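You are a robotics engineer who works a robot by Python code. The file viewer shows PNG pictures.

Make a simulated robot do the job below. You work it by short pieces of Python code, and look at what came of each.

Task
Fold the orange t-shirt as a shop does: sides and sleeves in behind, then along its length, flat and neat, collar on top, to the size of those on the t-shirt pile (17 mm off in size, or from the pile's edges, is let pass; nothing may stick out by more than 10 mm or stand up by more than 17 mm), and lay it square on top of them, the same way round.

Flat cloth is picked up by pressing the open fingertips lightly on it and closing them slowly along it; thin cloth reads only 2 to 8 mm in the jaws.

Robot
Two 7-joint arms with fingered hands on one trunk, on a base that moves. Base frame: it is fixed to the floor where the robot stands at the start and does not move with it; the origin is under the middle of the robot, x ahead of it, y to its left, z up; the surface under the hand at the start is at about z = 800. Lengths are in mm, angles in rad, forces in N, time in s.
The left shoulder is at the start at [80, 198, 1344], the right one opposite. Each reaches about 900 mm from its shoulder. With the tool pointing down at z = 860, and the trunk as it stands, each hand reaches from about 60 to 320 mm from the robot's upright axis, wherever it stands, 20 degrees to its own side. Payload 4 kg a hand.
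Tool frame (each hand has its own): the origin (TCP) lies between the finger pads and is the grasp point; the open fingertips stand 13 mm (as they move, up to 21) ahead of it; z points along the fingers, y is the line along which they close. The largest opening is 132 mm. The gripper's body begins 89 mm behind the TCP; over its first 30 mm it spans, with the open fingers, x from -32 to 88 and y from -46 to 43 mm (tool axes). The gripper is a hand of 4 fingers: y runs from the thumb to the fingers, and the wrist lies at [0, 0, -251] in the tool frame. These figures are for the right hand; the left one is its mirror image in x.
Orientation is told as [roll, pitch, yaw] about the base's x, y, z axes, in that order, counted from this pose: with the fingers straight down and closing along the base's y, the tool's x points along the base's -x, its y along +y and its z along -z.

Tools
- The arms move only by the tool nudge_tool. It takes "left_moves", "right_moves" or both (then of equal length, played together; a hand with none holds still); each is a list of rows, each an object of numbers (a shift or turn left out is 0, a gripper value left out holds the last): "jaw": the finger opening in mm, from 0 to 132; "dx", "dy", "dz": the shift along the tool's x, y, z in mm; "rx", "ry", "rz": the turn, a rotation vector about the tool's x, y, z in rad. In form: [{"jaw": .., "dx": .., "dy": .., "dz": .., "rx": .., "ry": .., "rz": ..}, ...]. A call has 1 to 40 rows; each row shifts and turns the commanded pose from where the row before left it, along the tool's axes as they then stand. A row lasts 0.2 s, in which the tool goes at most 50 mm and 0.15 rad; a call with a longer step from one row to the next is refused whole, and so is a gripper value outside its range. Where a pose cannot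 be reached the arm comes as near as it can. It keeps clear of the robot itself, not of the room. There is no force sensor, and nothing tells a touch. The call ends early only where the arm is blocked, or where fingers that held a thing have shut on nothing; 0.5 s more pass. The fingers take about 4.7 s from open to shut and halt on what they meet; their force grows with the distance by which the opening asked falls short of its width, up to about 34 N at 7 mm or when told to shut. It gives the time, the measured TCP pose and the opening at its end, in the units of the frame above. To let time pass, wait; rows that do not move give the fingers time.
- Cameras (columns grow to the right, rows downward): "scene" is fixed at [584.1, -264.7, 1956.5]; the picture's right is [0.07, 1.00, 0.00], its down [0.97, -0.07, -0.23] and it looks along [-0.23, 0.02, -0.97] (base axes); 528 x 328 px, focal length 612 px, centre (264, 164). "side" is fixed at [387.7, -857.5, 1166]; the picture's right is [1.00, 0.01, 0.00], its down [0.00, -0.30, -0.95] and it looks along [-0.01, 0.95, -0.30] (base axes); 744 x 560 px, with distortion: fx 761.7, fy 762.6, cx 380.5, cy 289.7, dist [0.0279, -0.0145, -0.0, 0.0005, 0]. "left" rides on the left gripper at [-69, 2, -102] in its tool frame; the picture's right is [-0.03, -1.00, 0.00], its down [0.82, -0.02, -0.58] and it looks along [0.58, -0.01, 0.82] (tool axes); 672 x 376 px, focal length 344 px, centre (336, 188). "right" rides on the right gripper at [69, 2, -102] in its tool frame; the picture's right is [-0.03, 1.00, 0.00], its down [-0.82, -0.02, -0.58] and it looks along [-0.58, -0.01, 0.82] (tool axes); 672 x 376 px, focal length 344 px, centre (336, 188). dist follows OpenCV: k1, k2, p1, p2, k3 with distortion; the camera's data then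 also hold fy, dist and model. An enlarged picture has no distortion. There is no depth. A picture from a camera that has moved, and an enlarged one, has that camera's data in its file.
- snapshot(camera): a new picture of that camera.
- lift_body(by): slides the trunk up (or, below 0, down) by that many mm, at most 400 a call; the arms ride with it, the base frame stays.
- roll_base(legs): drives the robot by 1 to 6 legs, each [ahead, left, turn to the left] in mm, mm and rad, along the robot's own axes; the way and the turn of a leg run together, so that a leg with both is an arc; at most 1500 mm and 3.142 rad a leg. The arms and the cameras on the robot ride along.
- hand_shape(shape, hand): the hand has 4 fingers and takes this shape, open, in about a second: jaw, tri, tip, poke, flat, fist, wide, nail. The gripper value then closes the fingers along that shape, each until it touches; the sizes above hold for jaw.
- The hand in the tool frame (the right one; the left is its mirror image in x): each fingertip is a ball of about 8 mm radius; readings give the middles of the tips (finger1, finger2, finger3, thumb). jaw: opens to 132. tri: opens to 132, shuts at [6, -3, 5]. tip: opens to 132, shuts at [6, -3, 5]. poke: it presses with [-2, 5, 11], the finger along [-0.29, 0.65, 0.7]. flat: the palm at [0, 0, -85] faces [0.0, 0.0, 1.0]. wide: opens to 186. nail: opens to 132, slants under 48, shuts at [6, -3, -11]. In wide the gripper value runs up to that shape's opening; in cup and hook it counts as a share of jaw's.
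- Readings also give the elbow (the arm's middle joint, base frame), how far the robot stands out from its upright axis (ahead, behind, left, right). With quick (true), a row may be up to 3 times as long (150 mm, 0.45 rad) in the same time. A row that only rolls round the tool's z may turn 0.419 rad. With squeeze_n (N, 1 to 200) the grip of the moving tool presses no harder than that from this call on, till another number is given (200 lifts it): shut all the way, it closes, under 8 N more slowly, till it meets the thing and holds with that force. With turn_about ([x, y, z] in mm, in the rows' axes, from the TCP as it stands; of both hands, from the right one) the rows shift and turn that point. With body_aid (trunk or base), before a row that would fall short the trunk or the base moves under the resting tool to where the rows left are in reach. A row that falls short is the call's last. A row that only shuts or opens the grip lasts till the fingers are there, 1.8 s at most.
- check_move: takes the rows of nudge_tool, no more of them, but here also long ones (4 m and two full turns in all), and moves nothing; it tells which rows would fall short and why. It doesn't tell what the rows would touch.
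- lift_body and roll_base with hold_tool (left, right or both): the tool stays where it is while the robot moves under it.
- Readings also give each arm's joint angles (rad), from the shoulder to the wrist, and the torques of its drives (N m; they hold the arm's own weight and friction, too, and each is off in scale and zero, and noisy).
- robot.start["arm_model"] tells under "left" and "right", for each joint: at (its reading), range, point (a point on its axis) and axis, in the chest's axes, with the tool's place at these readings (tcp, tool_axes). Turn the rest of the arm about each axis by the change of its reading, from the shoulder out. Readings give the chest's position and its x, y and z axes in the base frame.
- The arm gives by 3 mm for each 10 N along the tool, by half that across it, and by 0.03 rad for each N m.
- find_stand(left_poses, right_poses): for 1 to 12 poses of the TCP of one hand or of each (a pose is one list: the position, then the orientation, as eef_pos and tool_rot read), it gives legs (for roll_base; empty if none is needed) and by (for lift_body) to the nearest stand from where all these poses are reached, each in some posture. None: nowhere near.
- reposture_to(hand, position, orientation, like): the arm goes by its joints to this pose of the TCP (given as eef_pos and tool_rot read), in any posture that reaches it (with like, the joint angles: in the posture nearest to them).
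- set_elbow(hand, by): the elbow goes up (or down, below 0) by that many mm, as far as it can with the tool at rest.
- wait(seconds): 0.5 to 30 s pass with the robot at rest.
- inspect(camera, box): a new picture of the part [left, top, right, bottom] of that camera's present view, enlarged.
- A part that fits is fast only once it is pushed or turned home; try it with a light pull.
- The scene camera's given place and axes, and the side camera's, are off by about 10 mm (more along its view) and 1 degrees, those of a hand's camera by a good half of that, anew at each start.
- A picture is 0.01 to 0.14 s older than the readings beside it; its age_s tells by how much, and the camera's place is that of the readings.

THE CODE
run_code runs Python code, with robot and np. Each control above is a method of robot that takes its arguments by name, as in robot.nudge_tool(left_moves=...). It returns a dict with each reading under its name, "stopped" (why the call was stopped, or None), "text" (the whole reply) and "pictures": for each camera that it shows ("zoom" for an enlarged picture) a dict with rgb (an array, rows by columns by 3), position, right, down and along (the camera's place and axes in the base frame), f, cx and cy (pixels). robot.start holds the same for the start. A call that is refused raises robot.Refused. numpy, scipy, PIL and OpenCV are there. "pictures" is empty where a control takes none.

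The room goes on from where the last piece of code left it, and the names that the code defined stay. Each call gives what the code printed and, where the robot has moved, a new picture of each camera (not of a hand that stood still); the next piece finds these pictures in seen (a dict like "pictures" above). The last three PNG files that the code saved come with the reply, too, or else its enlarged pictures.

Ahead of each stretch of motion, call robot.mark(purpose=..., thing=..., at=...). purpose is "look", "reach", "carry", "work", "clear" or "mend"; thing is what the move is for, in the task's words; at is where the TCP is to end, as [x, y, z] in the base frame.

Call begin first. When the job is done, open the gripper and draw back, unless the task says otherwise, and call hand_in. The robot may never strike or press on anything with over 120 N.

Request:
begin()

```text
The code runs in /workdir/runs/start0.
t: 0.0
left_eef_pos: [384.5, -59.8, 1021.9]
left_tool_rot: [0.0, 0.0, 0.0]
left_grip_width: 131.8
left_shape: jaw
left_fingertips: [[-18.1, 73.9, 5.6], [18.4, 74.0, 4.6], [18.5, -74.3, 5.5], [-19.1, -73.8, 4.7]]
left_joint angles: [-0.702, -0.368, 1.595, 0.827, 1.876, 2.829, -2.135]
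left_joint torques: [-0.43, 10.15, 13.76, 6.14, 0.08, -0.08, 0.03]
left_elbow: [164.0, 127.0, 1164.0]
right_eef_pos: [344.6, -402.7, 998.7]
right_tool_rot: [0.0, 0.002, 0.0]
right_grip_width: 131.8
right_shape: jaw
right_fingertips: [[17.5, 73.4, 4.5], [-18.1, 74.1, 5.5], [-17.5, -74.1, 5.2], [17.9, -74.7, 5.9]]
right_joint angles: [0.66, -0.695, 1.599, 1.155, 1.847, 2.861, -0.384]
right_joint torques: [-0.26, 5.44, 12.57, 5.25, -0.09, 0.05, 0.23]
right_elbow: [117.0, -226.0, 1139.0]
trunk travel left (down, up): [-753.0, 87.0]
robot x, y, heading: [0.9, 1.1, -0.0]
stands out: [480.0, 280.0, 320.0, 480.0]
chest position: [1.7, -1.3, 1343.6]
chest axes: [[1.0, 0.0, -0.0013], [0.0, 1.0, 0.001], [0.0013, -0.001, 1.0]]
at 0 s; pictures: scene, right, left, side
```

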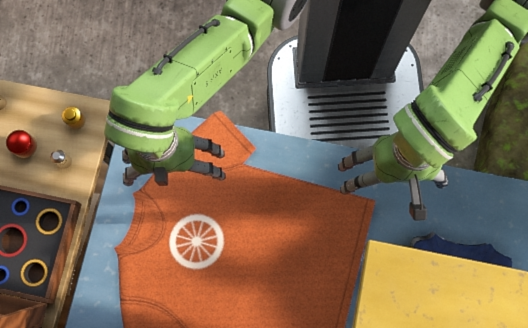

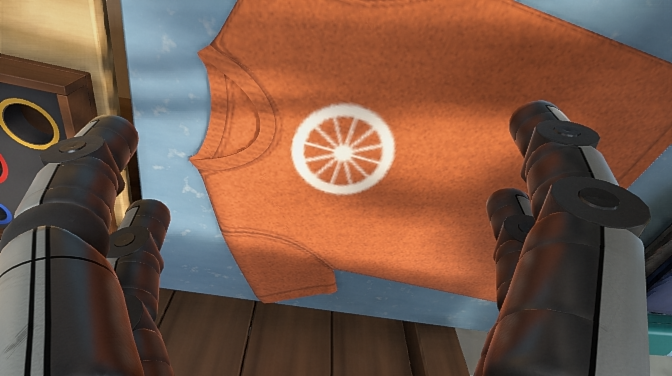

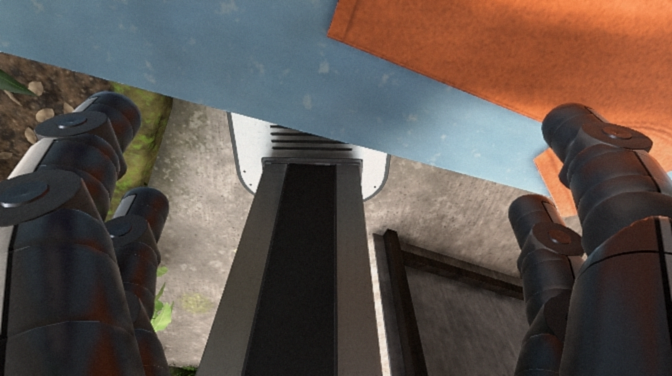

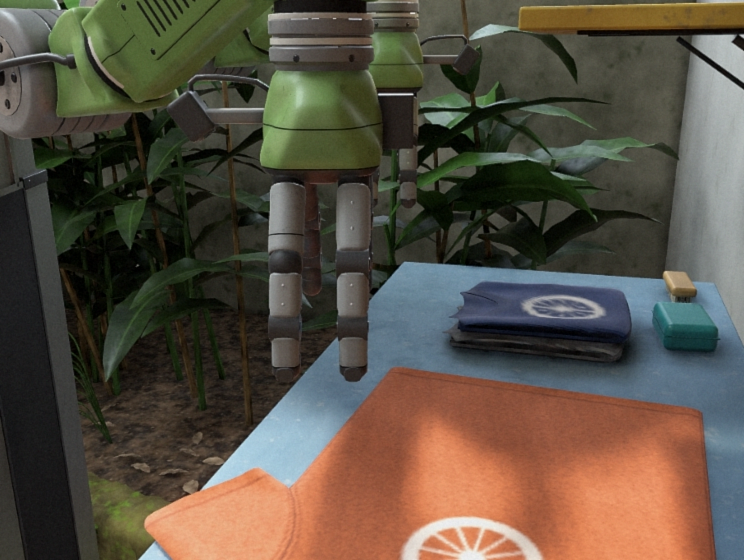

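```python
import json, os
print(robot.start.keys())
for k,v in robot.start.items():
    if k not in ('pictures','text'): print(k, v)
for c,p in robot.start['pictures'].items():
    print(c, {k:(v if k!='rgb' else v.shape) for k,v in p.items()})
print(os.getcwd(), os.listdir('.'))
```

```text
dict_keys(['stopped', 'text', 't', 'left_eef_pos', 'left_tool_rot', 'left_grip_width', 'left_shape', 'left_fingertips', 'left_joint angles', 'left_joint torques', 'left_elbow', 'right_eef_pos', 'right_tool_rot', 'right_grip_width', 'right_shape', 'right_fingertips', 'right_joint angles', 'right_joint torques', 'right_elbow', 'trunk travel left (down, up)', 'robot x, y, heading', 'stands out', 'chest position', 'chest axes', 'pictures', 'arm_model'])
stopped None
t 0.0
left_eef_pos [384.5, -59.8, 1021.9]
left_tool_rot [0.0, 0.0, 0.0]
left_grip_width 131.8
left_shape jaw
left_fingertips [[-18.1, 73.9, 5.6], [18.4, 74.0, 4.6], [18.5, -74.3, 5.5], [-19.1, -73.8, 4.7]]
left_joint angles [-0.702, -0.368, 1.595, 0.827, 1.876, 2.829, -2.135]
left_joint torques [-0.43, 10.15, 13.76, 6.14, 0.08, -0.08, 0.03]
left_elbow [164.0, 127.0, 1164.0]
right_eef_pos [344.6, -402.7, 998.7]
right_tool_rot [0.0, 0.002, 0.0]
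right_grip_width 131.8
right_shape jaw
right_fingertips [[17.5, 73.4, 4.5], [-18.1, 74.1, 5.5], [-17.5, -74.1, 5.2], [17.9, -74.7, 5.9]]
right_joint angles [0.66, -0.695, 1.599, 1.155, 1.847, 2.861, -0.384]
right_joint torques [-0.26, 5.44, 12.57, 5.25, -0.09, 0.05, 0.23]
right_elbow [117.0, -226.0, 1139.0]
trunk travel left (down, up) [-753.0, 87.0]
robot x, y, heading [0.9, 1.1, -0.0]
stands out [480.0, 280.0, 320.0, 480.0]
chest position [1.7, -1.3, 1343.6]
chest axes [[1.0, 0.0, -0.0013], [0.0, 1.0, 0.001], [0.0013, -0.001, 1.0]]
arm_model {'left': {'at': [-0.70197, -0.36774, 1.59436, 0.82676, 1.87553, 2.82918, -2.13471], 'range': [[-1.8675, 1.8675], [-1.15192, 2.16421], [-0.45379, 1.65806], [0.03491, 2.56563], [-2.86234, 2.86234], [-2.86234, 2.86234], [-3.00197, 3.00197]], 'point': [[78.2, 198.9, 100.1], [78.3, 198.8, 0.0], [32.4, 237.7, -156.8], [162.4, 127.7, -179.2], [241.2, 61.1, -165.7], [381.4, -57.5, -69.1], [381.5, -57.6, -139.1]], 'axis': [[-0.0013, 0.001, 1.0], [-0.6458, -0.7635, -0.0001], [-0.6458, -0.7635, -0.0001], [-0.6458, -0.7635, -0.0001], [-0.6757, 0.5716, -0.4655], [-0.4639, 0.7325, 0.4983], [-0.0021, 0.0013, 1.0]], 'slides': [False, False, False, False, False, False, False], 'tcp': [381.9, -57.8, -320.4], 'tool_axes': [[-1.0, 0.0001, -0.0021], [0.0001, 1.0, -0.0013], [0.0021, -0.0013, -1.0]]}, 'right': {'at': [0.65939, -0.69377, 1.5989, 1.15541, 1.84691, 2.85972, -0.38327], 'range': [[-1.8675, 1.8675], [-1.15192, 2.16421], [-0.45379, 1.65806], [0.03491, 2.56563], [-2.86234, 2.86234], [-2.86234, 2.86234], [-3.00197, 3.00197]], 'point': [[78.2, -196.1, 100.5], [78.3, -196.2, 0.4], [-6.4, -130.5, -128.9], [115.6, -225.2, -204.0], [197.1, -288.3, -189.7], [341.7, -400.4, -91.8], [341.8, -400.5, -161.8]], 'axis': [[0.0013, -0.001, -1.0], [-0.6127, -0.7903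, 0.0], [-0.6127, -0.7903, 0.0], [-0.6127, -0.7903, 0.0], [0.6968, -0.5402, 0.4718], [0.8038, -0.3244, -0.4986], [0.0014, -0.0013, -1.0]], 'slides': [False, False, False, False, False, False, False], 'tcp': [342.1, -400.7, -343.2], 'tool_axes': [[-1.0, 0.0, -0.0014], [0.0, 1.0, -0.0013], [0.0014, -0.0013, -1.0]]}}
scene {'position': array([ 584.1, -264.7, 1956.5]), 'right': array([0.0677, 0.9977, 0.    ]), 'down': array([ 0.9713, -0.0659, -0.2287]), 'along': array([-0.2282,  0.0155, -0.9735]), 'f': 612.1, 'cx': 264.0, 'cy': 164.0, 'age_s': 0.047, 'rgb': (328, 528, 3)}
right {'position': array([ 276.9, -401.6, 1101.1]), 'right': array([0.0245, 0.9997, 0.0018]), 'down': array([ 0.8174, -0.021 ,  0.5757]), 'along': array([ 0.5755, -0.0127, -0.8177]), 'f': 344.2, 'cx': 336.0, 'cy': 188.0, 'age_s': 0.038, 'rgb': (376, 672, 3)}
left {'position': array([ 453. ,  -57.5, 1123.1]), 'right': array([ 0.0261, -0.9997, -0.002 ]), 'down': array([-0.8151, -0.0224,  0.579 ]), 'along': array([-0.5788, -0.0135, -0.8154]), 'f': 344.2, 'cx': 336.0, 'cy': 188.0, 'age_s': 0.038, 'rgb': (376, 672, 3)}
side {'position': array([ 387.7, -857.5, 1166. ]), 'right': array([0.9999, 0.0128, 0.    ]), 'down': array([ 0.0039, -0.3049, -0.9524]), 'along': array([-0.0122,  0.9523, -0.3049]), 'f': 761.7, 'cx': 380.5, 'cy': 289.7, 'fy': 762.6, 'dist': array([ 0.0279, -0.0145, -0.    ,  0.0005,  0.    ]), 'model': 'radial', 'age_s': 0.044, 'rgb': (560, 744, 3)}
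/workdir/runs/start0 ['now.json', '.link', '.new', '.mark', '.shown', 'printed.txt', 'pics']
at 0 s; pictures: none, as the robot has not moved
```

```python
from PIL import Image
import cv2
def save(rgb,name,s=1):
    im=Image.fromarray(np.asarray(rgb).astype(np.uint8))
    if s!=1: im=im.resize((int(im.width*s),int(im.height*s)),Image.LANCZOS)
    im.save(name)
S0=robot.start['pictures']
z1=robot.inspect(camera='side',box=[430,250,744,400])
print(z1['text'])
print({k:(v if k!='rgb' else v.shape) for k,v in z1['pictures']['zoom'].items()})
z2=robot.inspect(camera='scene',box=[330,170,528,328])
z3=robot.inspect(camera='scene',box=[80,90,400,328])
```

```text
2.39 times; it has an f, cx and cy of its own
{'position': array([ 387.7, -857.5, 1166. ]), 'right': array([0.9999, 0.0128, 0.    ]), 'down': array([ 0.0039, -0.3049, -0.9524]), 'along': array([-0.0122,  0.9523, -0.3049]), 'f': 1817.8, 'cx': -118.2, 'cy': 198.1, 'age_s': 0.044, 'rgb': (564, 744, 3)}
at 0 s; pictures: 002_zoom.png, 003_zoom.png, 004_zoom.png
```

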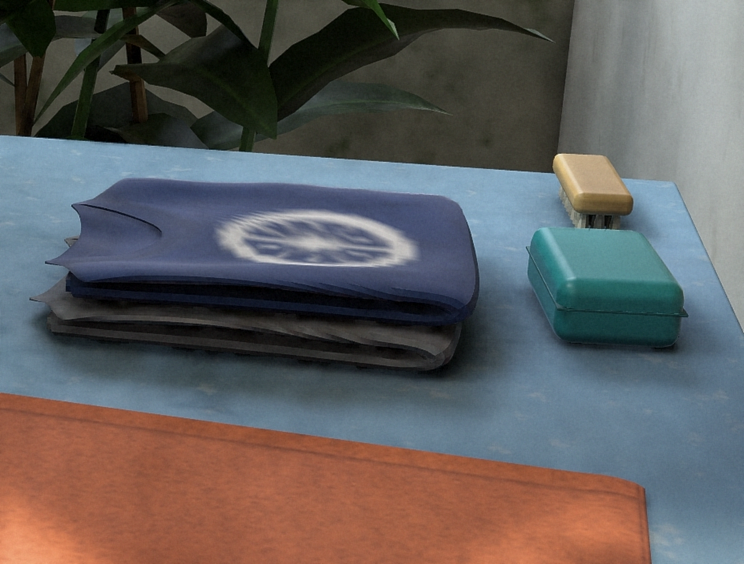

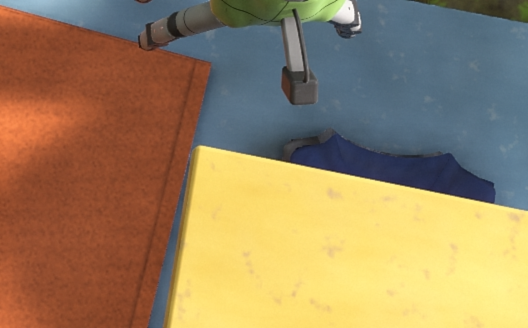

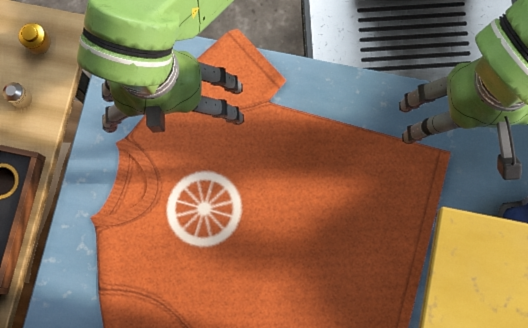

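```python
def ray(p,u,v):
    f=p['f']; fy=p.get('fy',f)
    x=(u-p['cx'])/f; y=(v-p['cy'])/fy
    if 'dist' in p and p['dist'] is not None:
        K=np.array([[f,0,p['cx']],[0,fy,p['cy']],[0,0,1]])
        x,y=cv2.undistortPoints(np.array([[[u,v]]],float),K,np.array(p['dist'],float))[0,0]
    d=np.array(p['along'])+x*np.array(p['right'])+y*np.array(p['down'])
    return np.array(p['position'],float), d/np.linalg.norm(d)
def onz(p,u,v,z=800):
    o,d=ray(p,u,v); return o+d*(z-o[2])/d[2]
def proj(p,P):
    P=np.asarray(P,float); q=P-np.array(p['position'])
    zc=q@np.array(p['along']); x=q@np.array(p['right'])/zc; y=q@np.array(p['down'])/zc
    if 'dist' in p and p['dist'] is not None:
        k1,k2,p1,p2,k3=p['dist']; r2=x*x+y*y; g=1+k1*r2+k2*r2*r2+k3*r2**3
        x,y=x*g+2*p1*x*y+p2*(r2+2*x*x), y*g+p1*(r2+2*y*y)+2*p2*x*y
    return np.stack([p['cx']+p['f']*x, p['cy']+p.get('fy',p['f'])*y],-1), zc
def tri(*obs):
    A=np.zeros((3,3)); b=np.zeros(3); R=[]
    for p,u,v in obs:
        o,d=ray(p,u,v); M=np.eye(3)-np.outer(d,d); A+=M; b+=M@o; R.append((o,d))
    X=np.linalg.solve(A,b)
    return X,[float(np.linalg.norm(np.cross(X-o,d))) for o,d in R]
def ortho(p,z=800,xr=(100,900),yr=(-700,400),s=1.0,grid=True):
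    # picture: columns = y, rows = x (as in scene)
    xs=np.arange(xr[0],xr[1],1/s); ys=np.arange(yr[0],yr[1],1/s)
    Y,X=np.meshgrid(ys,xs); P=np.stack([X,Y,np.full_like(X,z)],-1)
    uv,zc=proj(p,P); uv[zc<1]=-100
    im=cv2.remap(np.asarray(p['rgb']).astype(np.uint8),uv[...,0].astype(np.float32)-0.5,uv[...,1].astype(np.float32)-0.5,cv2.INTER_CUBIC)
    if grid:
        ov=im.copy()
        for x in range(int(np.ceil(xr[0]/100)*100),int(xr[1]),100):
            r=int((x-xr[0])*s); cv2.line(ov,(0,r),(im.shape[1],r),(255,255,255),1)
        for y in range(int(np.ceil(yr[0]/100)*100),int(yr[1]),100):
            c=int((y-yr[0])*s); cv2.line(ov,(c,0),(c,im.shape[0]),(255,255,255),1)
        im=cv2.addWeighted(ov,0.35,im,0.65,0)
        for x in range(int(np.ceil(xr[0]/100)*100),int(xr[1]),100):
            cv2.putText(im,str(x),(2,int((x-xr[0])*s)-2),0,0.45,(255,255,0),1)
        for y in range(int(np.ceil(yr[0]/100)*100),int(yr[1]),100):
            cv2.putText(im,str(y),(int((y-yr[0])*s)+2,12),0,0.45,(255,255,0),1)
    return im
for c in ['scene','right','side']:
    save(ortho(S0[c]),f'o_{c}.png')
```

```text
at 0 s; pictures: o_scene.png, o_right.png, o_side.png
```

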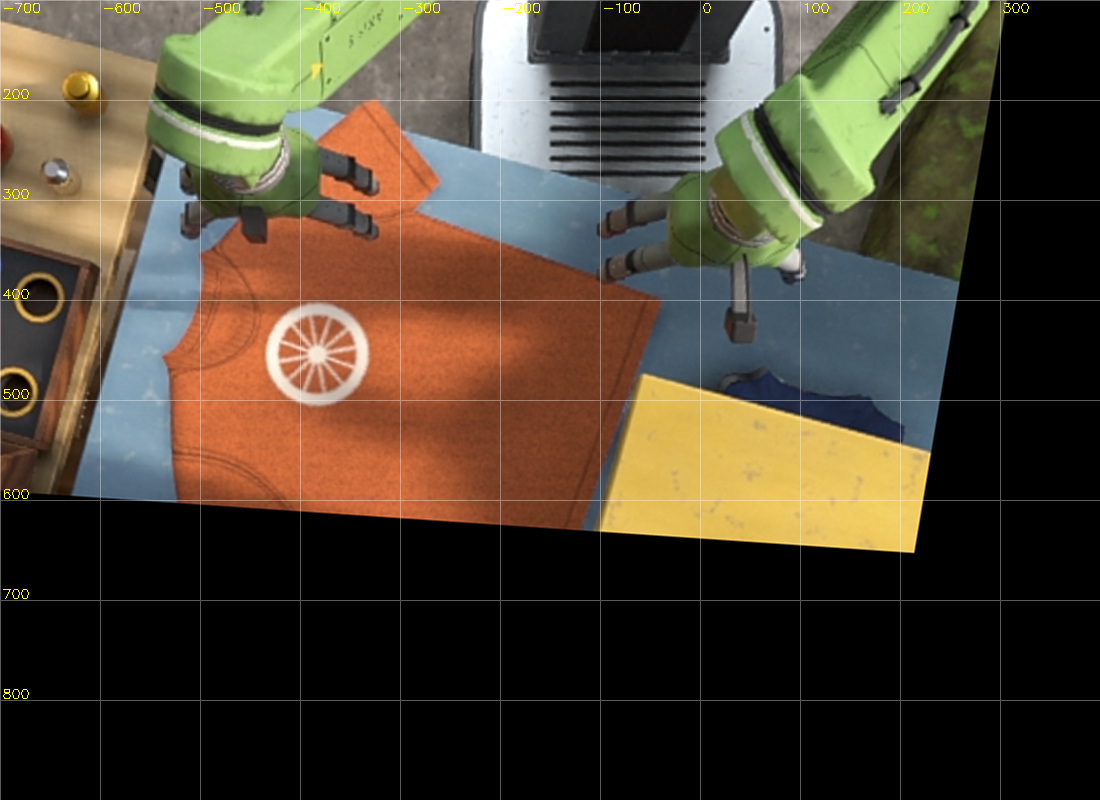

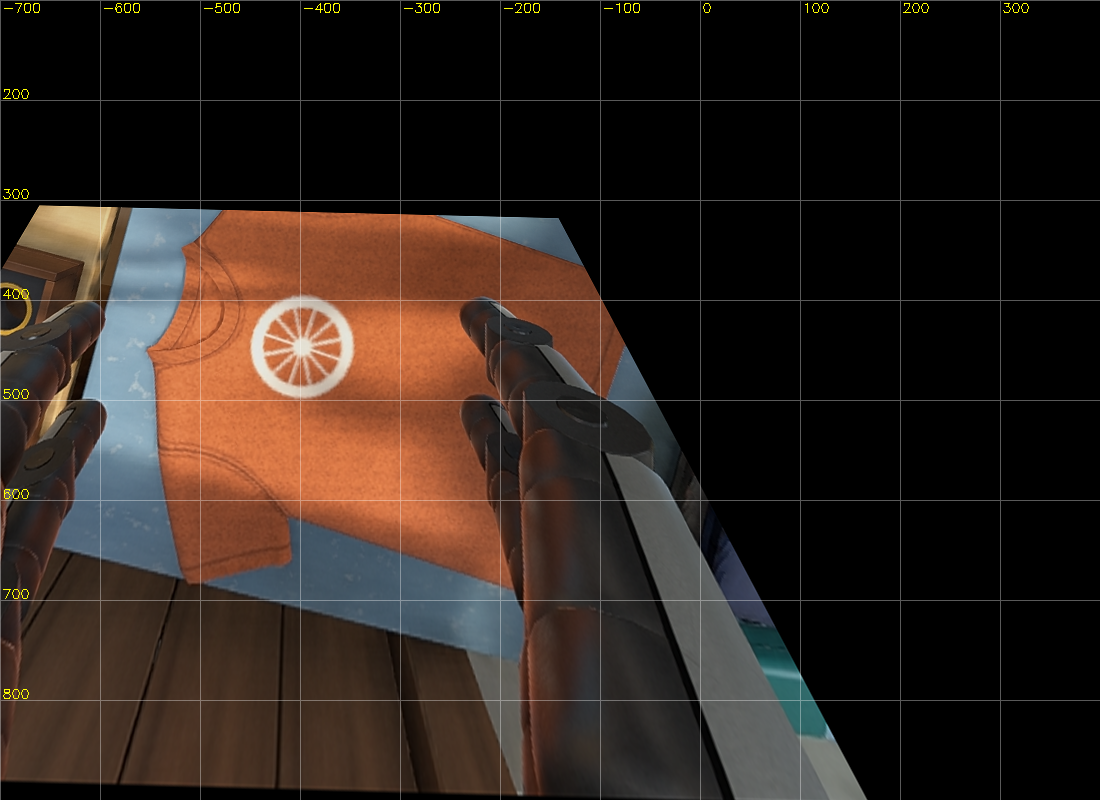

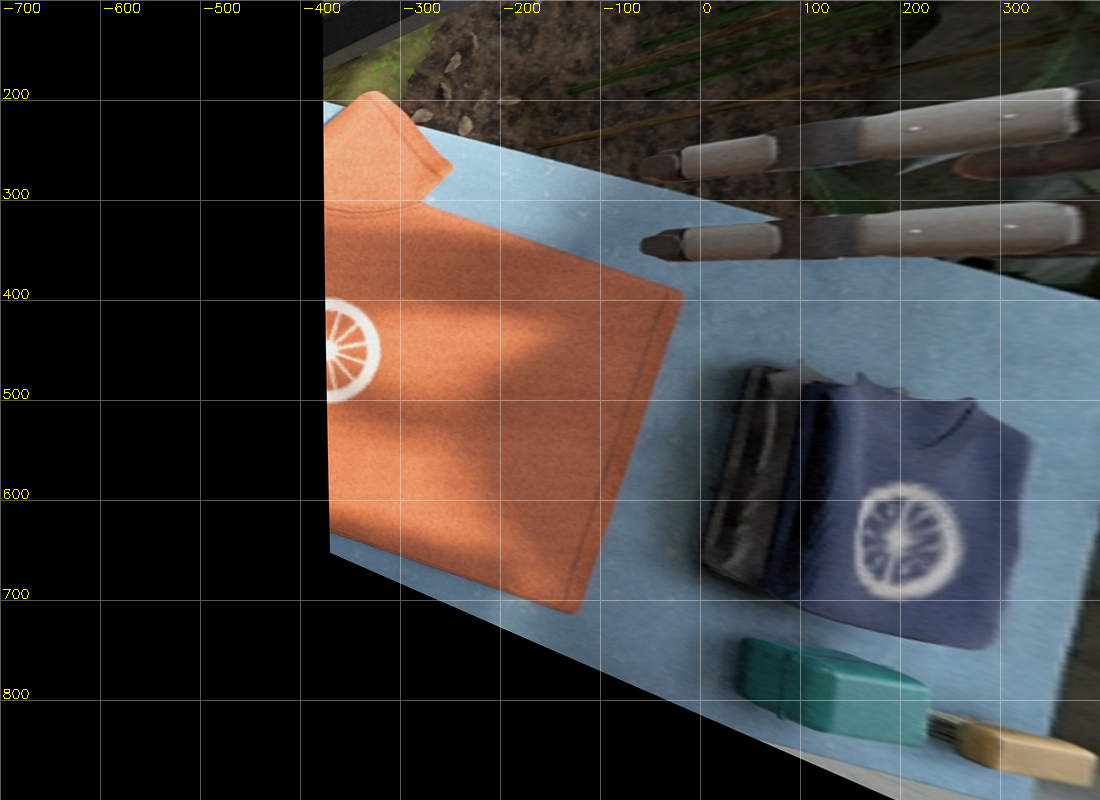

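```python
za=robot.inspect(camera='right',box=[170,30,330,190])
zb=robot.inspect(camera='side',box=[440,270,560,370])
zc=robot.inspect(camera='side',box=[120,440,330,560])
print(tri((S0['scene'],369.5,241),(S0['side'],520,8)))
print(tri((S0['scene'],375,201),(S0['side'],393,368)))
print(tri((S0['scene'],218,111),(S0['side'],144,521)))
print(tri((S0['scene'],255,149),(S0['side'],257,468)))
```

```text
(array([ 507.80280921, -128.01204375, 1196.46827958]), [4.789153339658285, 4.789153339658233])
(array([396.42429759, -40.26941061, 807.81523683]), [4.728589140570174, 4.72858914057019])
(array([ 194.85962493, -330.5198203 ,  800.36618328]), [4.287040408195515, 4.287040408195518])
(array([ 276.89360837, -262.05093704,  807.42440894]), [6.632247699618204, 6.632247699618214])
at 0 s; pictures: 005_zoom.png, 006_zoom.png, 007_zoom.png
```

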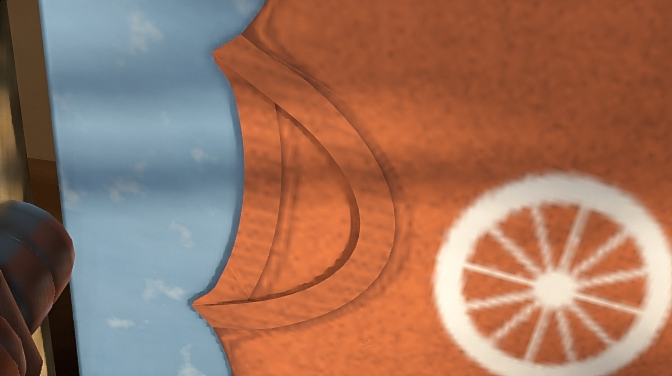

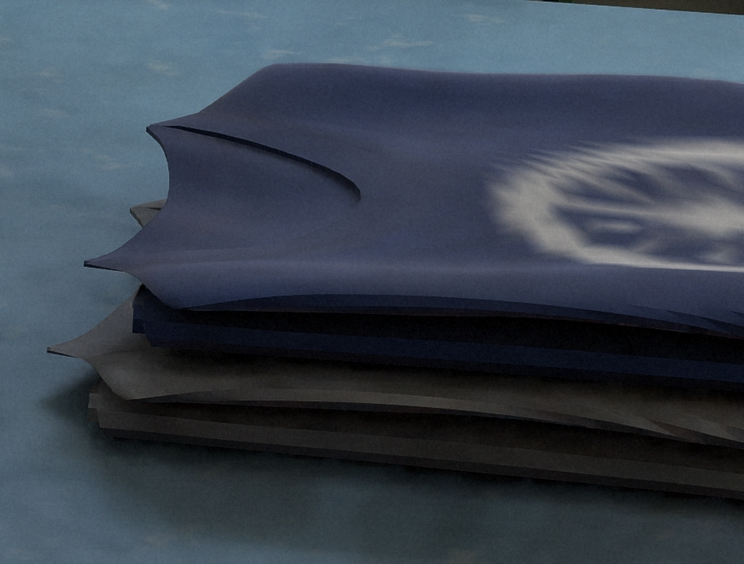

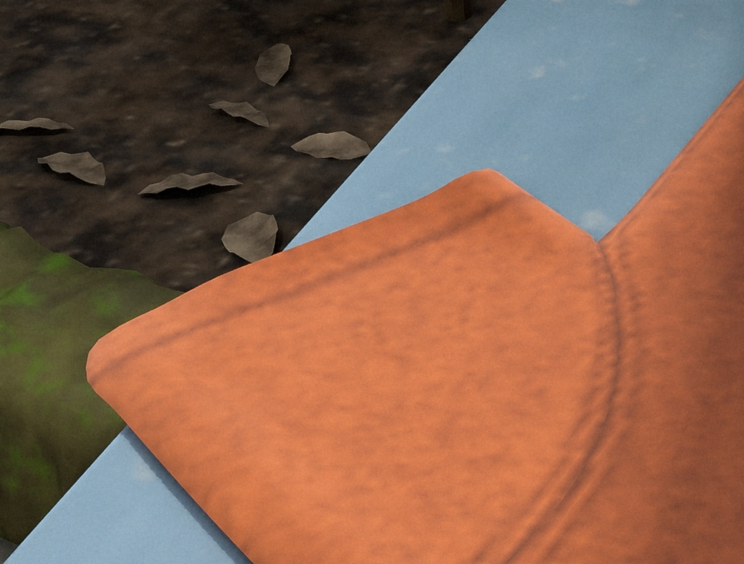

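```python
import time
from scipy.spatial.transform import Rotation as Ro
from scipy.optimize import least_squares
AM=robot.start['arm_model']
R0=np.diag([-1.,1.,-1.])
def rpy2R(r): return Ro.from_euler('xyz',r).as_matrix()@R0
def R2rpy(R): return Ro.from_matrix(R@R0.T).as_euler('xyz')
def fk(hand,q,pts=False):
    m=AM[hand]; R=np.eye(3); t=np.zeros(3); P=[]
    for i in range(7):
        p=np.array(m['point'][i]); a=np.array(m['axis'][i]); a=a/np.linalg.norm(a)
        P.append(R@p+t)
        Ri=Ro.from_rotvec(a*(q[i]-m['at'][i])).as_matrix()
        t=R@(p-Ri@p)+t; R=R@Ri
    T=R@np.array(m['tcp'])+t; Rt=R@np.array(m['tool_axes']).T
    return (T,Rt,np.array(P)) if pts else (T,Rt)
def ik(hand,p,R,q0=None,n=1,w=0.5):
    m=AM[hand]; rg=np.array(m['range']); best=[]
    rs=np.random.RandomState(0)
    for k in range(n):
        qi=np.array(m['at'] if q0 is None else q0) if k==0 else rg[:,0]+rs.rand(7)*(rg[:,1]-rg[:,0])
        qi=np.clip(qi,rg[:,0]+1e-3,rg[:,1]-1e-3)
        def f(q):
            T,Rt=fk(hand,q); return np.r_[T-p,300*Ro.from_matrix(Rt@R.T).as_rotvec(),w*(q-qi)]
        r=least_squares(f,qi,bounds=(rg[:,0],rg[:,1]),max_nfev=60)
        best.append((np.linalg.norm(r.fun[:6]),r.x))
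    return best
for h in ['left','right']:
    for q in [AM[h]['at']]:
        T,Rt,P=fk(h,q,True); print(h,T.round(1),np.linalg.norm(np.diff(P,axis=0),axis=1).round(0))
# straight-down reach of the right hand, by height under the chest
for dz in [-540,-450,-400,-350,-300]:
    out=[]
    for x in [200,300,400,500,550,600,650,700]:
        e,q=ik('right',np.array([x,-200,dz]),R0,n=1)[0]; out.append((x,round(e)))
    print(dz,out)
print(robot.check_move(right_moves=[{'dz':190}])['text'])
print(robot.check_move(left_moves=[{'dz':210,'dx':-50}])['text'])
save(ortho(S0['left'],z=0,xr=(-900,500),yr=(-1000,700),s=0.6),'floor_left.png')
save(ortho(S0['scene'],z=0,xr=(-500,500),yr=(-1000,700),s=0.6),'floor_scene.png')
```

```text
left [ 381.9  -57.8 -320.4] [100. 168. 172. 104. 207.  70.]
right [ 342.1 -400.7 -343.2] [100. 168. 172. 104. 208.  70.]
-540 [(200, 0), (300, 0), (400, 0), (500, 0), (550, 0), (600, 0), (650, 0), (700, 31)]
-450 [(200, 0), (300, 0), (400, 0), (500, 0), (550, 0), (600, 0), (650, 0), (700, 5)]
-400 [(200, 0), (300, 0), (400, 0), (500, 0), (550, 0), (600, 0), (650, 0), (700, 0)]
-350 [(200, 20), (300, 3), (400, 0), (500, 0), (550, 0), (600, 0), (650, 0), (700, 0)]
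-300 [(200, 55), (300, 40), (400, 28), (500, 0), (550, 0), (600, 0), (650, 0), (700, 0)]
every row is in reach
right fingertips at the last pose, as now bent (base frame): [[326.0, -328.0, 805.0], [362.0, -328.0, 805.0], [362.0, -476.0, 805.0], [326.0, -476.0, 805.0]]
every row is in reach
left fingertips at the last pose, as now bent (base frame): [[452.0, 15.0, 808.0], [416.0, 15.0, 808.0], [416.0, -133.0, 808.0], [452.0, -133.0, 808.0]]
at 0 s; pictures: scene, side, floor_left.png, floor_scene.png
```

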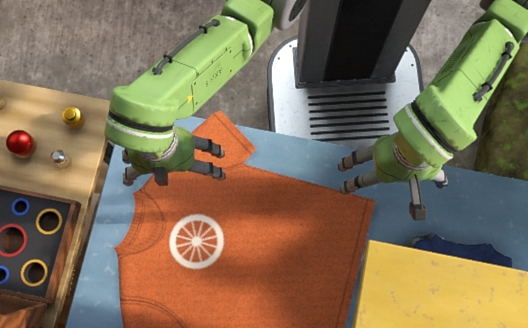

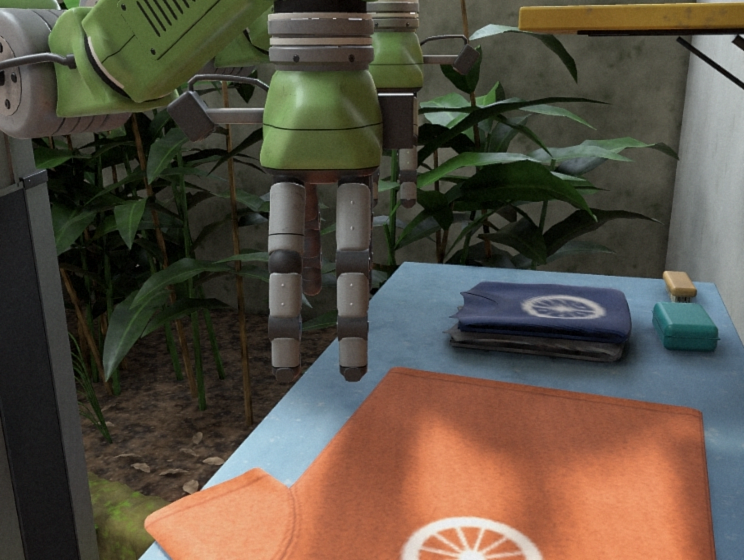

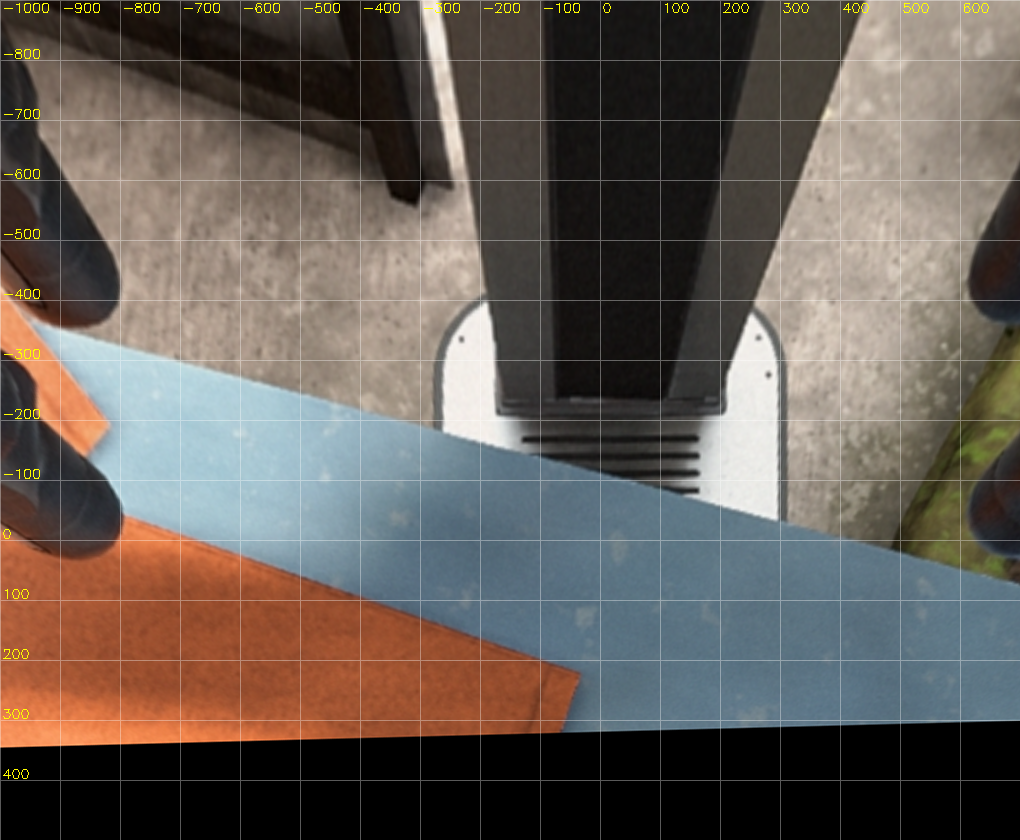

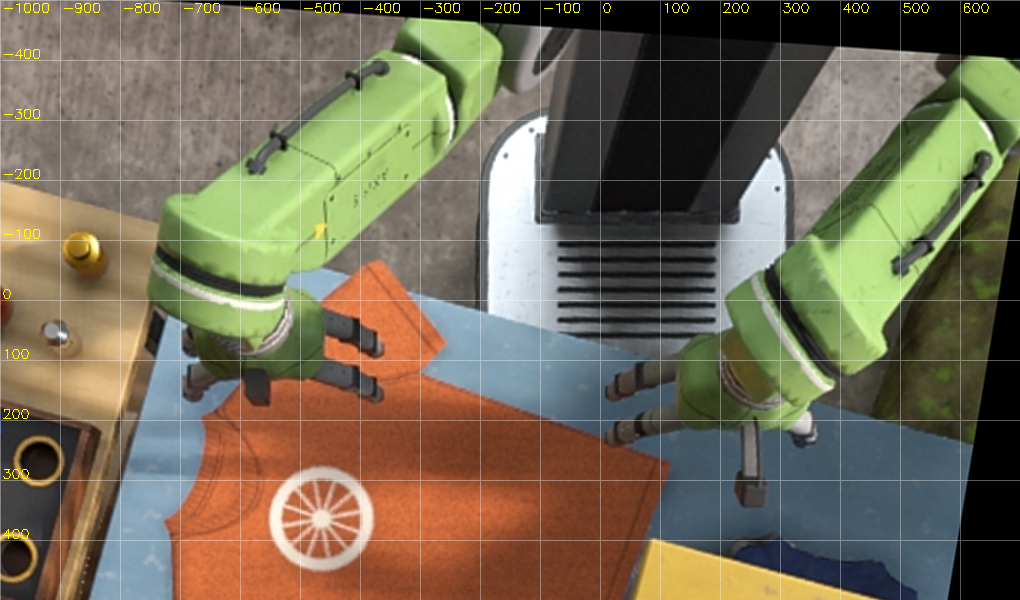

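```python
def mosaic(cam,k=3,box=None):
    """a k-times enlarged, undistorted picture of the camera, put together from enlarged tiles"""
    p=robot.snapshot(camera=cam)['pictures'][cam]
    H,W=p['rgb'].shape[:2]
    if box is None: box=[0,0,W,H]
    f=p['f']*k; cx=(p['cx']-box[0])*k; cy=(p['cy']-box[1])*k
    Wo,Ho=int((box[2]-box[0])*k),int((box[3]-box[1])*k)
    out=np.zeros((Ho,Wo,3),np.float32); wt=np.zeros((Ho,Wo),np.float32)
    tw,th=W/k,H/k
    nx=max(1,int(np.ceil((box[2]-box[0]-tw)/(tw*0.9)))+1); ny=max(1,int(np.ceil((box[3]-box[1]-th)/(th*0.9)))+1)
    U,V=np.meshgrid(np.arange(Wo)+0.5,np.arange(Ho)+0.5)
    for l in np.linspace(box[0],max(box[0],box[2]-tw),nx):
        for t in np.linspace(box[1],max(box[1],box[3]-th),ny):
            z=robot.inspect(camera=cam,box=[int(l),int(t),int(min(W,l+tw)),int(min(H,t+th))])['pictures']['zoom']
            mu=((U-cx)/f*z['f']+z['cx']-0.5).astype(np.float32); mv=((V-cy)/f*z['f']+z['cy']-0.5).astype(np.float32)
            h,w=z['rgb'].shape[:2]
            m=np.clip(np.minimum(np.minimum(mu,w-1-mu),np.minimum(mv,h-1-mv)),0,20)
            out+=cv2.remap(z['rgb'].astype(np.float32),mu,mv,cv2.INTER_LINEAR)*m[...,None]; wt+=m
    rgb=(out/np.maximum(wt,1e-6)[...,None]).astype(np.uint8)
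    return dict(rgb=rgb,position=p['position'],right=p['right'],down=p['down'],along=p['along'],f=f,cx=cx,cy=cy,cam=cam)
t0=time.time()
M0={c:mosaic(c,k) for c,k in [('scene',3),('side',2),('right',2),('left',2)]}
print(time.time()-t0)
save(M0['scene']['rgb'],'m_scene.png'); save(M0['side']['rgb'],'m_side.png'); save(M0['right']['rgb'],'m_right.png')
```

```text
18.144125938415527
at 0 s; pictures: m_scene.png, m_side.png, m_right.png
```

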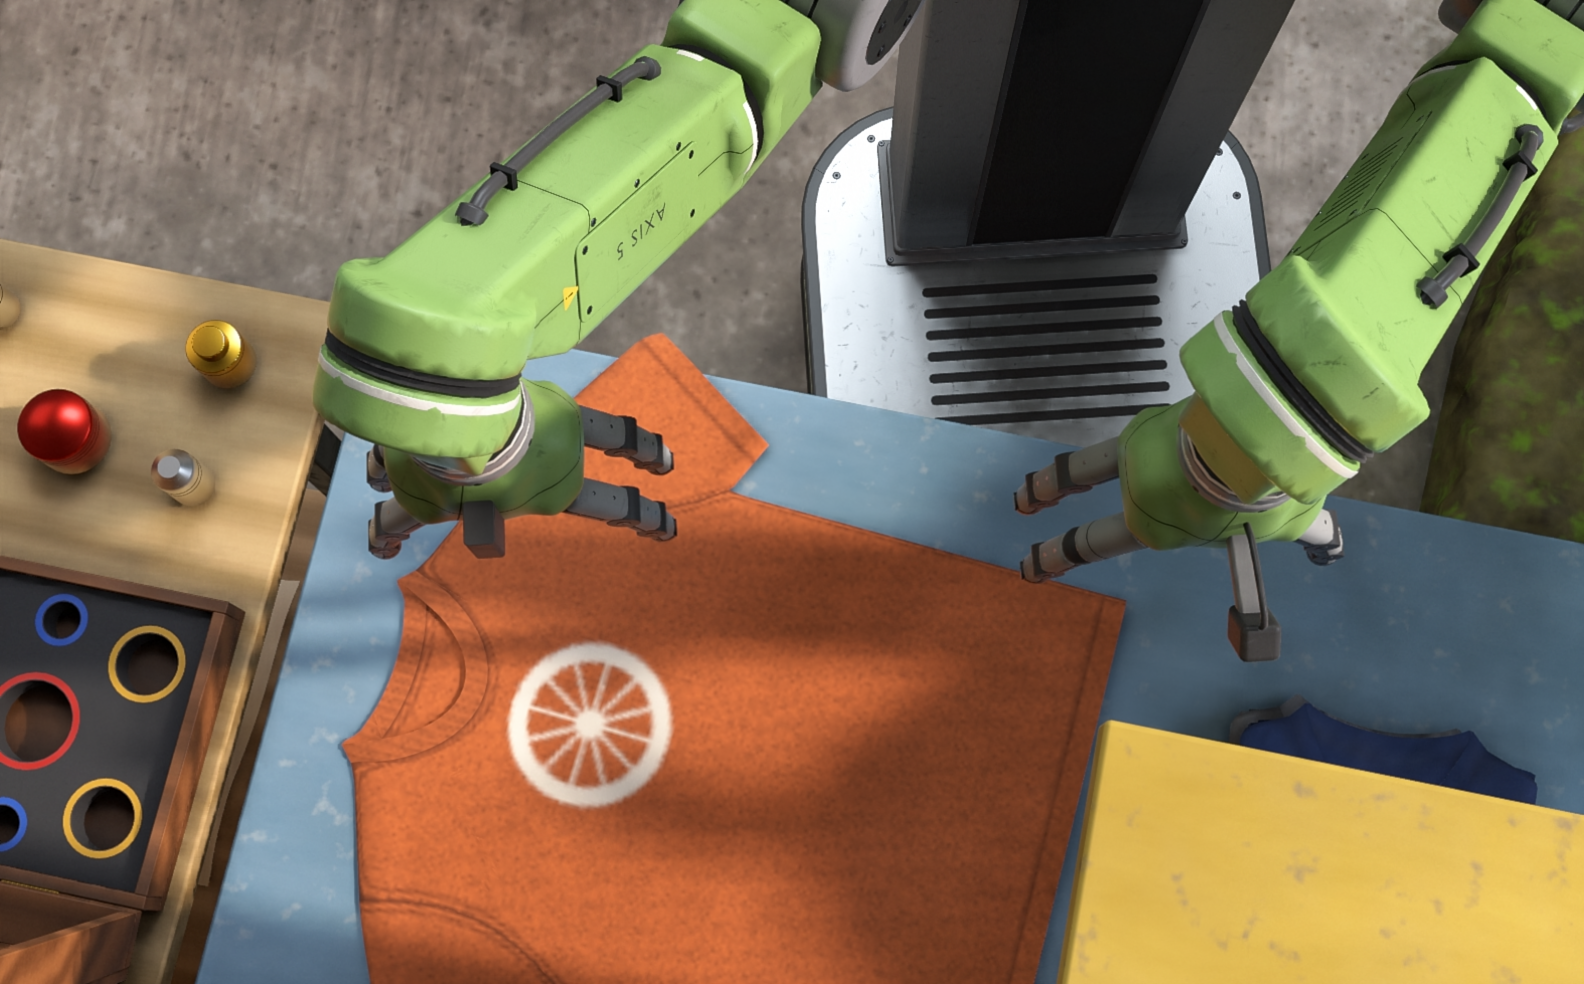

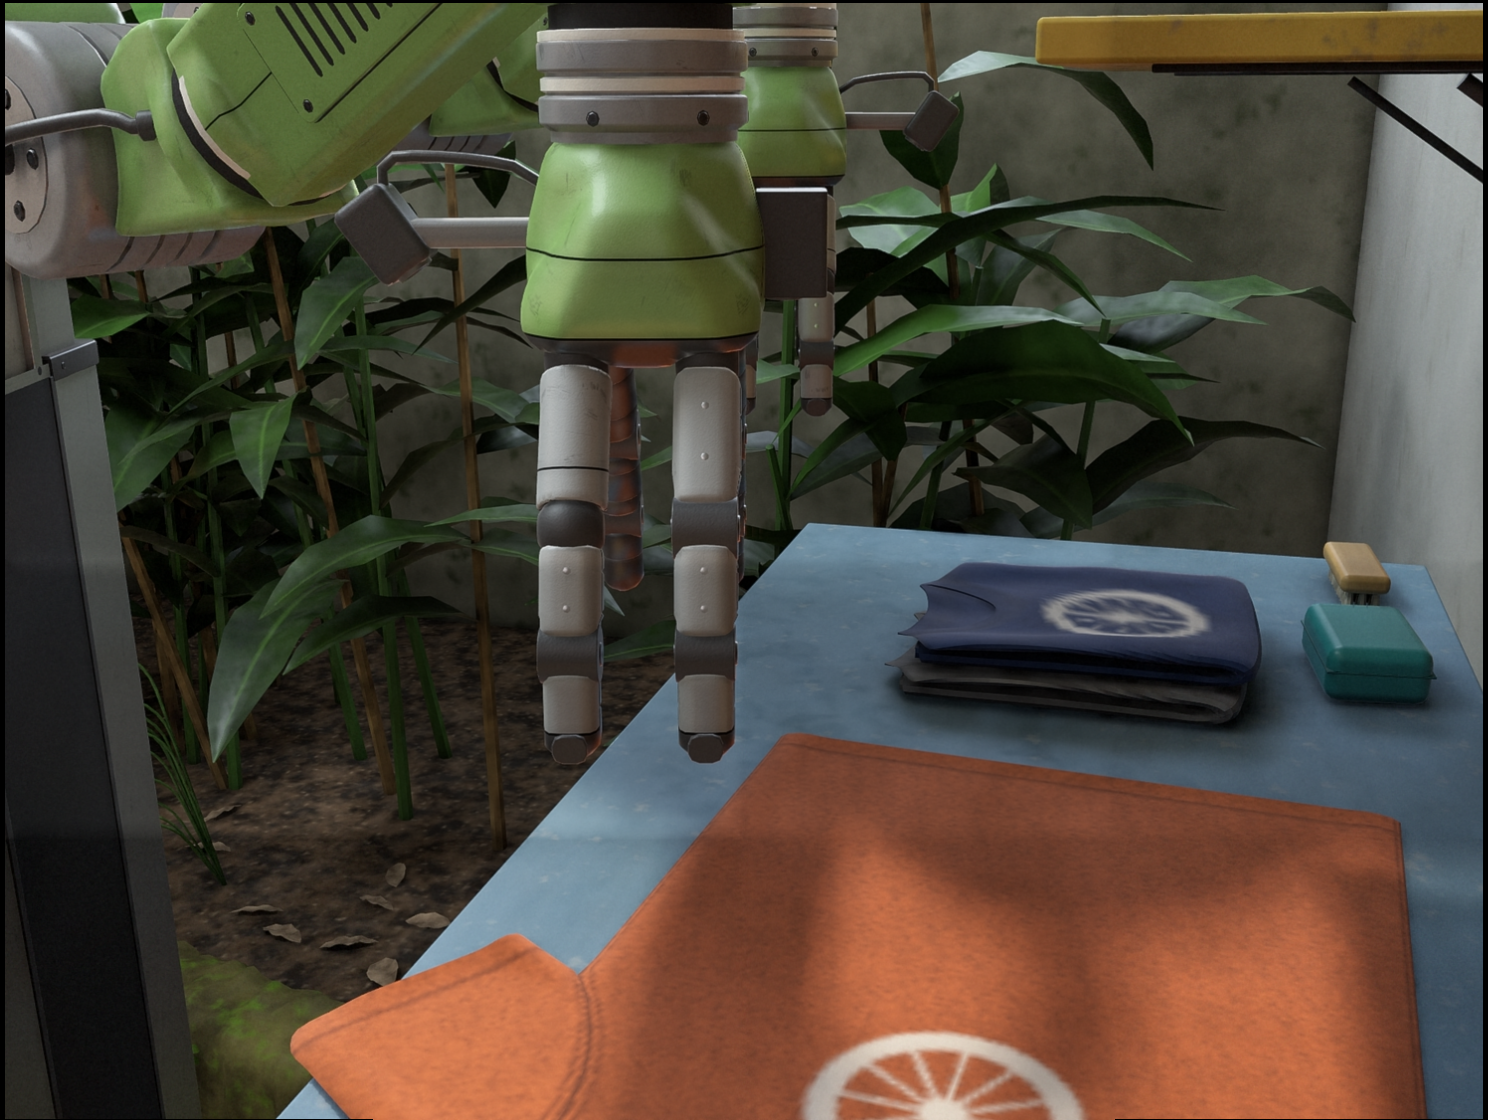

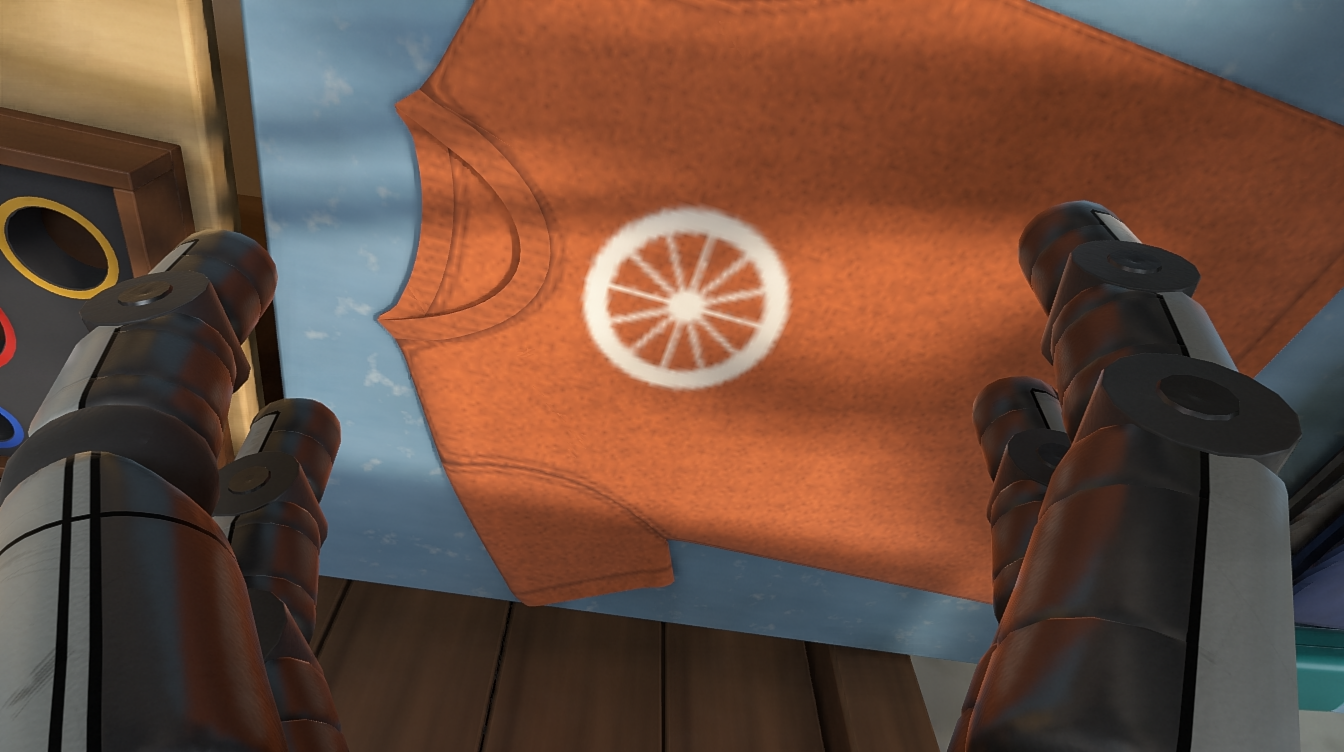

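```python
save(M0['left']['rgb'],'m_left.png')
def enh(im):
    g=cv2.cvtColor(im,cv2.COLOR_RGB2GRAY).astype(np.float32)
    a=cv2.GaussianBlur(g,(0,0),1.0); b=cv2.GaussianBlur(g,(0,0),12)
    return np.clip(128+(a-b)/(b+10)*700,0,255).astype(np.uint8)
a=[enh(ortho(M0[c],z=801,xr=(150,800),yr=(-620,330),s=1.0,grid=False)) for c in ['scene','left','right','side']]
save(np.vstack([np.hstack(a[:2]),np.hstack(a[2:])]),'tex.png')
```

```text
at 0 s; pictures: m_left.png, tex.png
```

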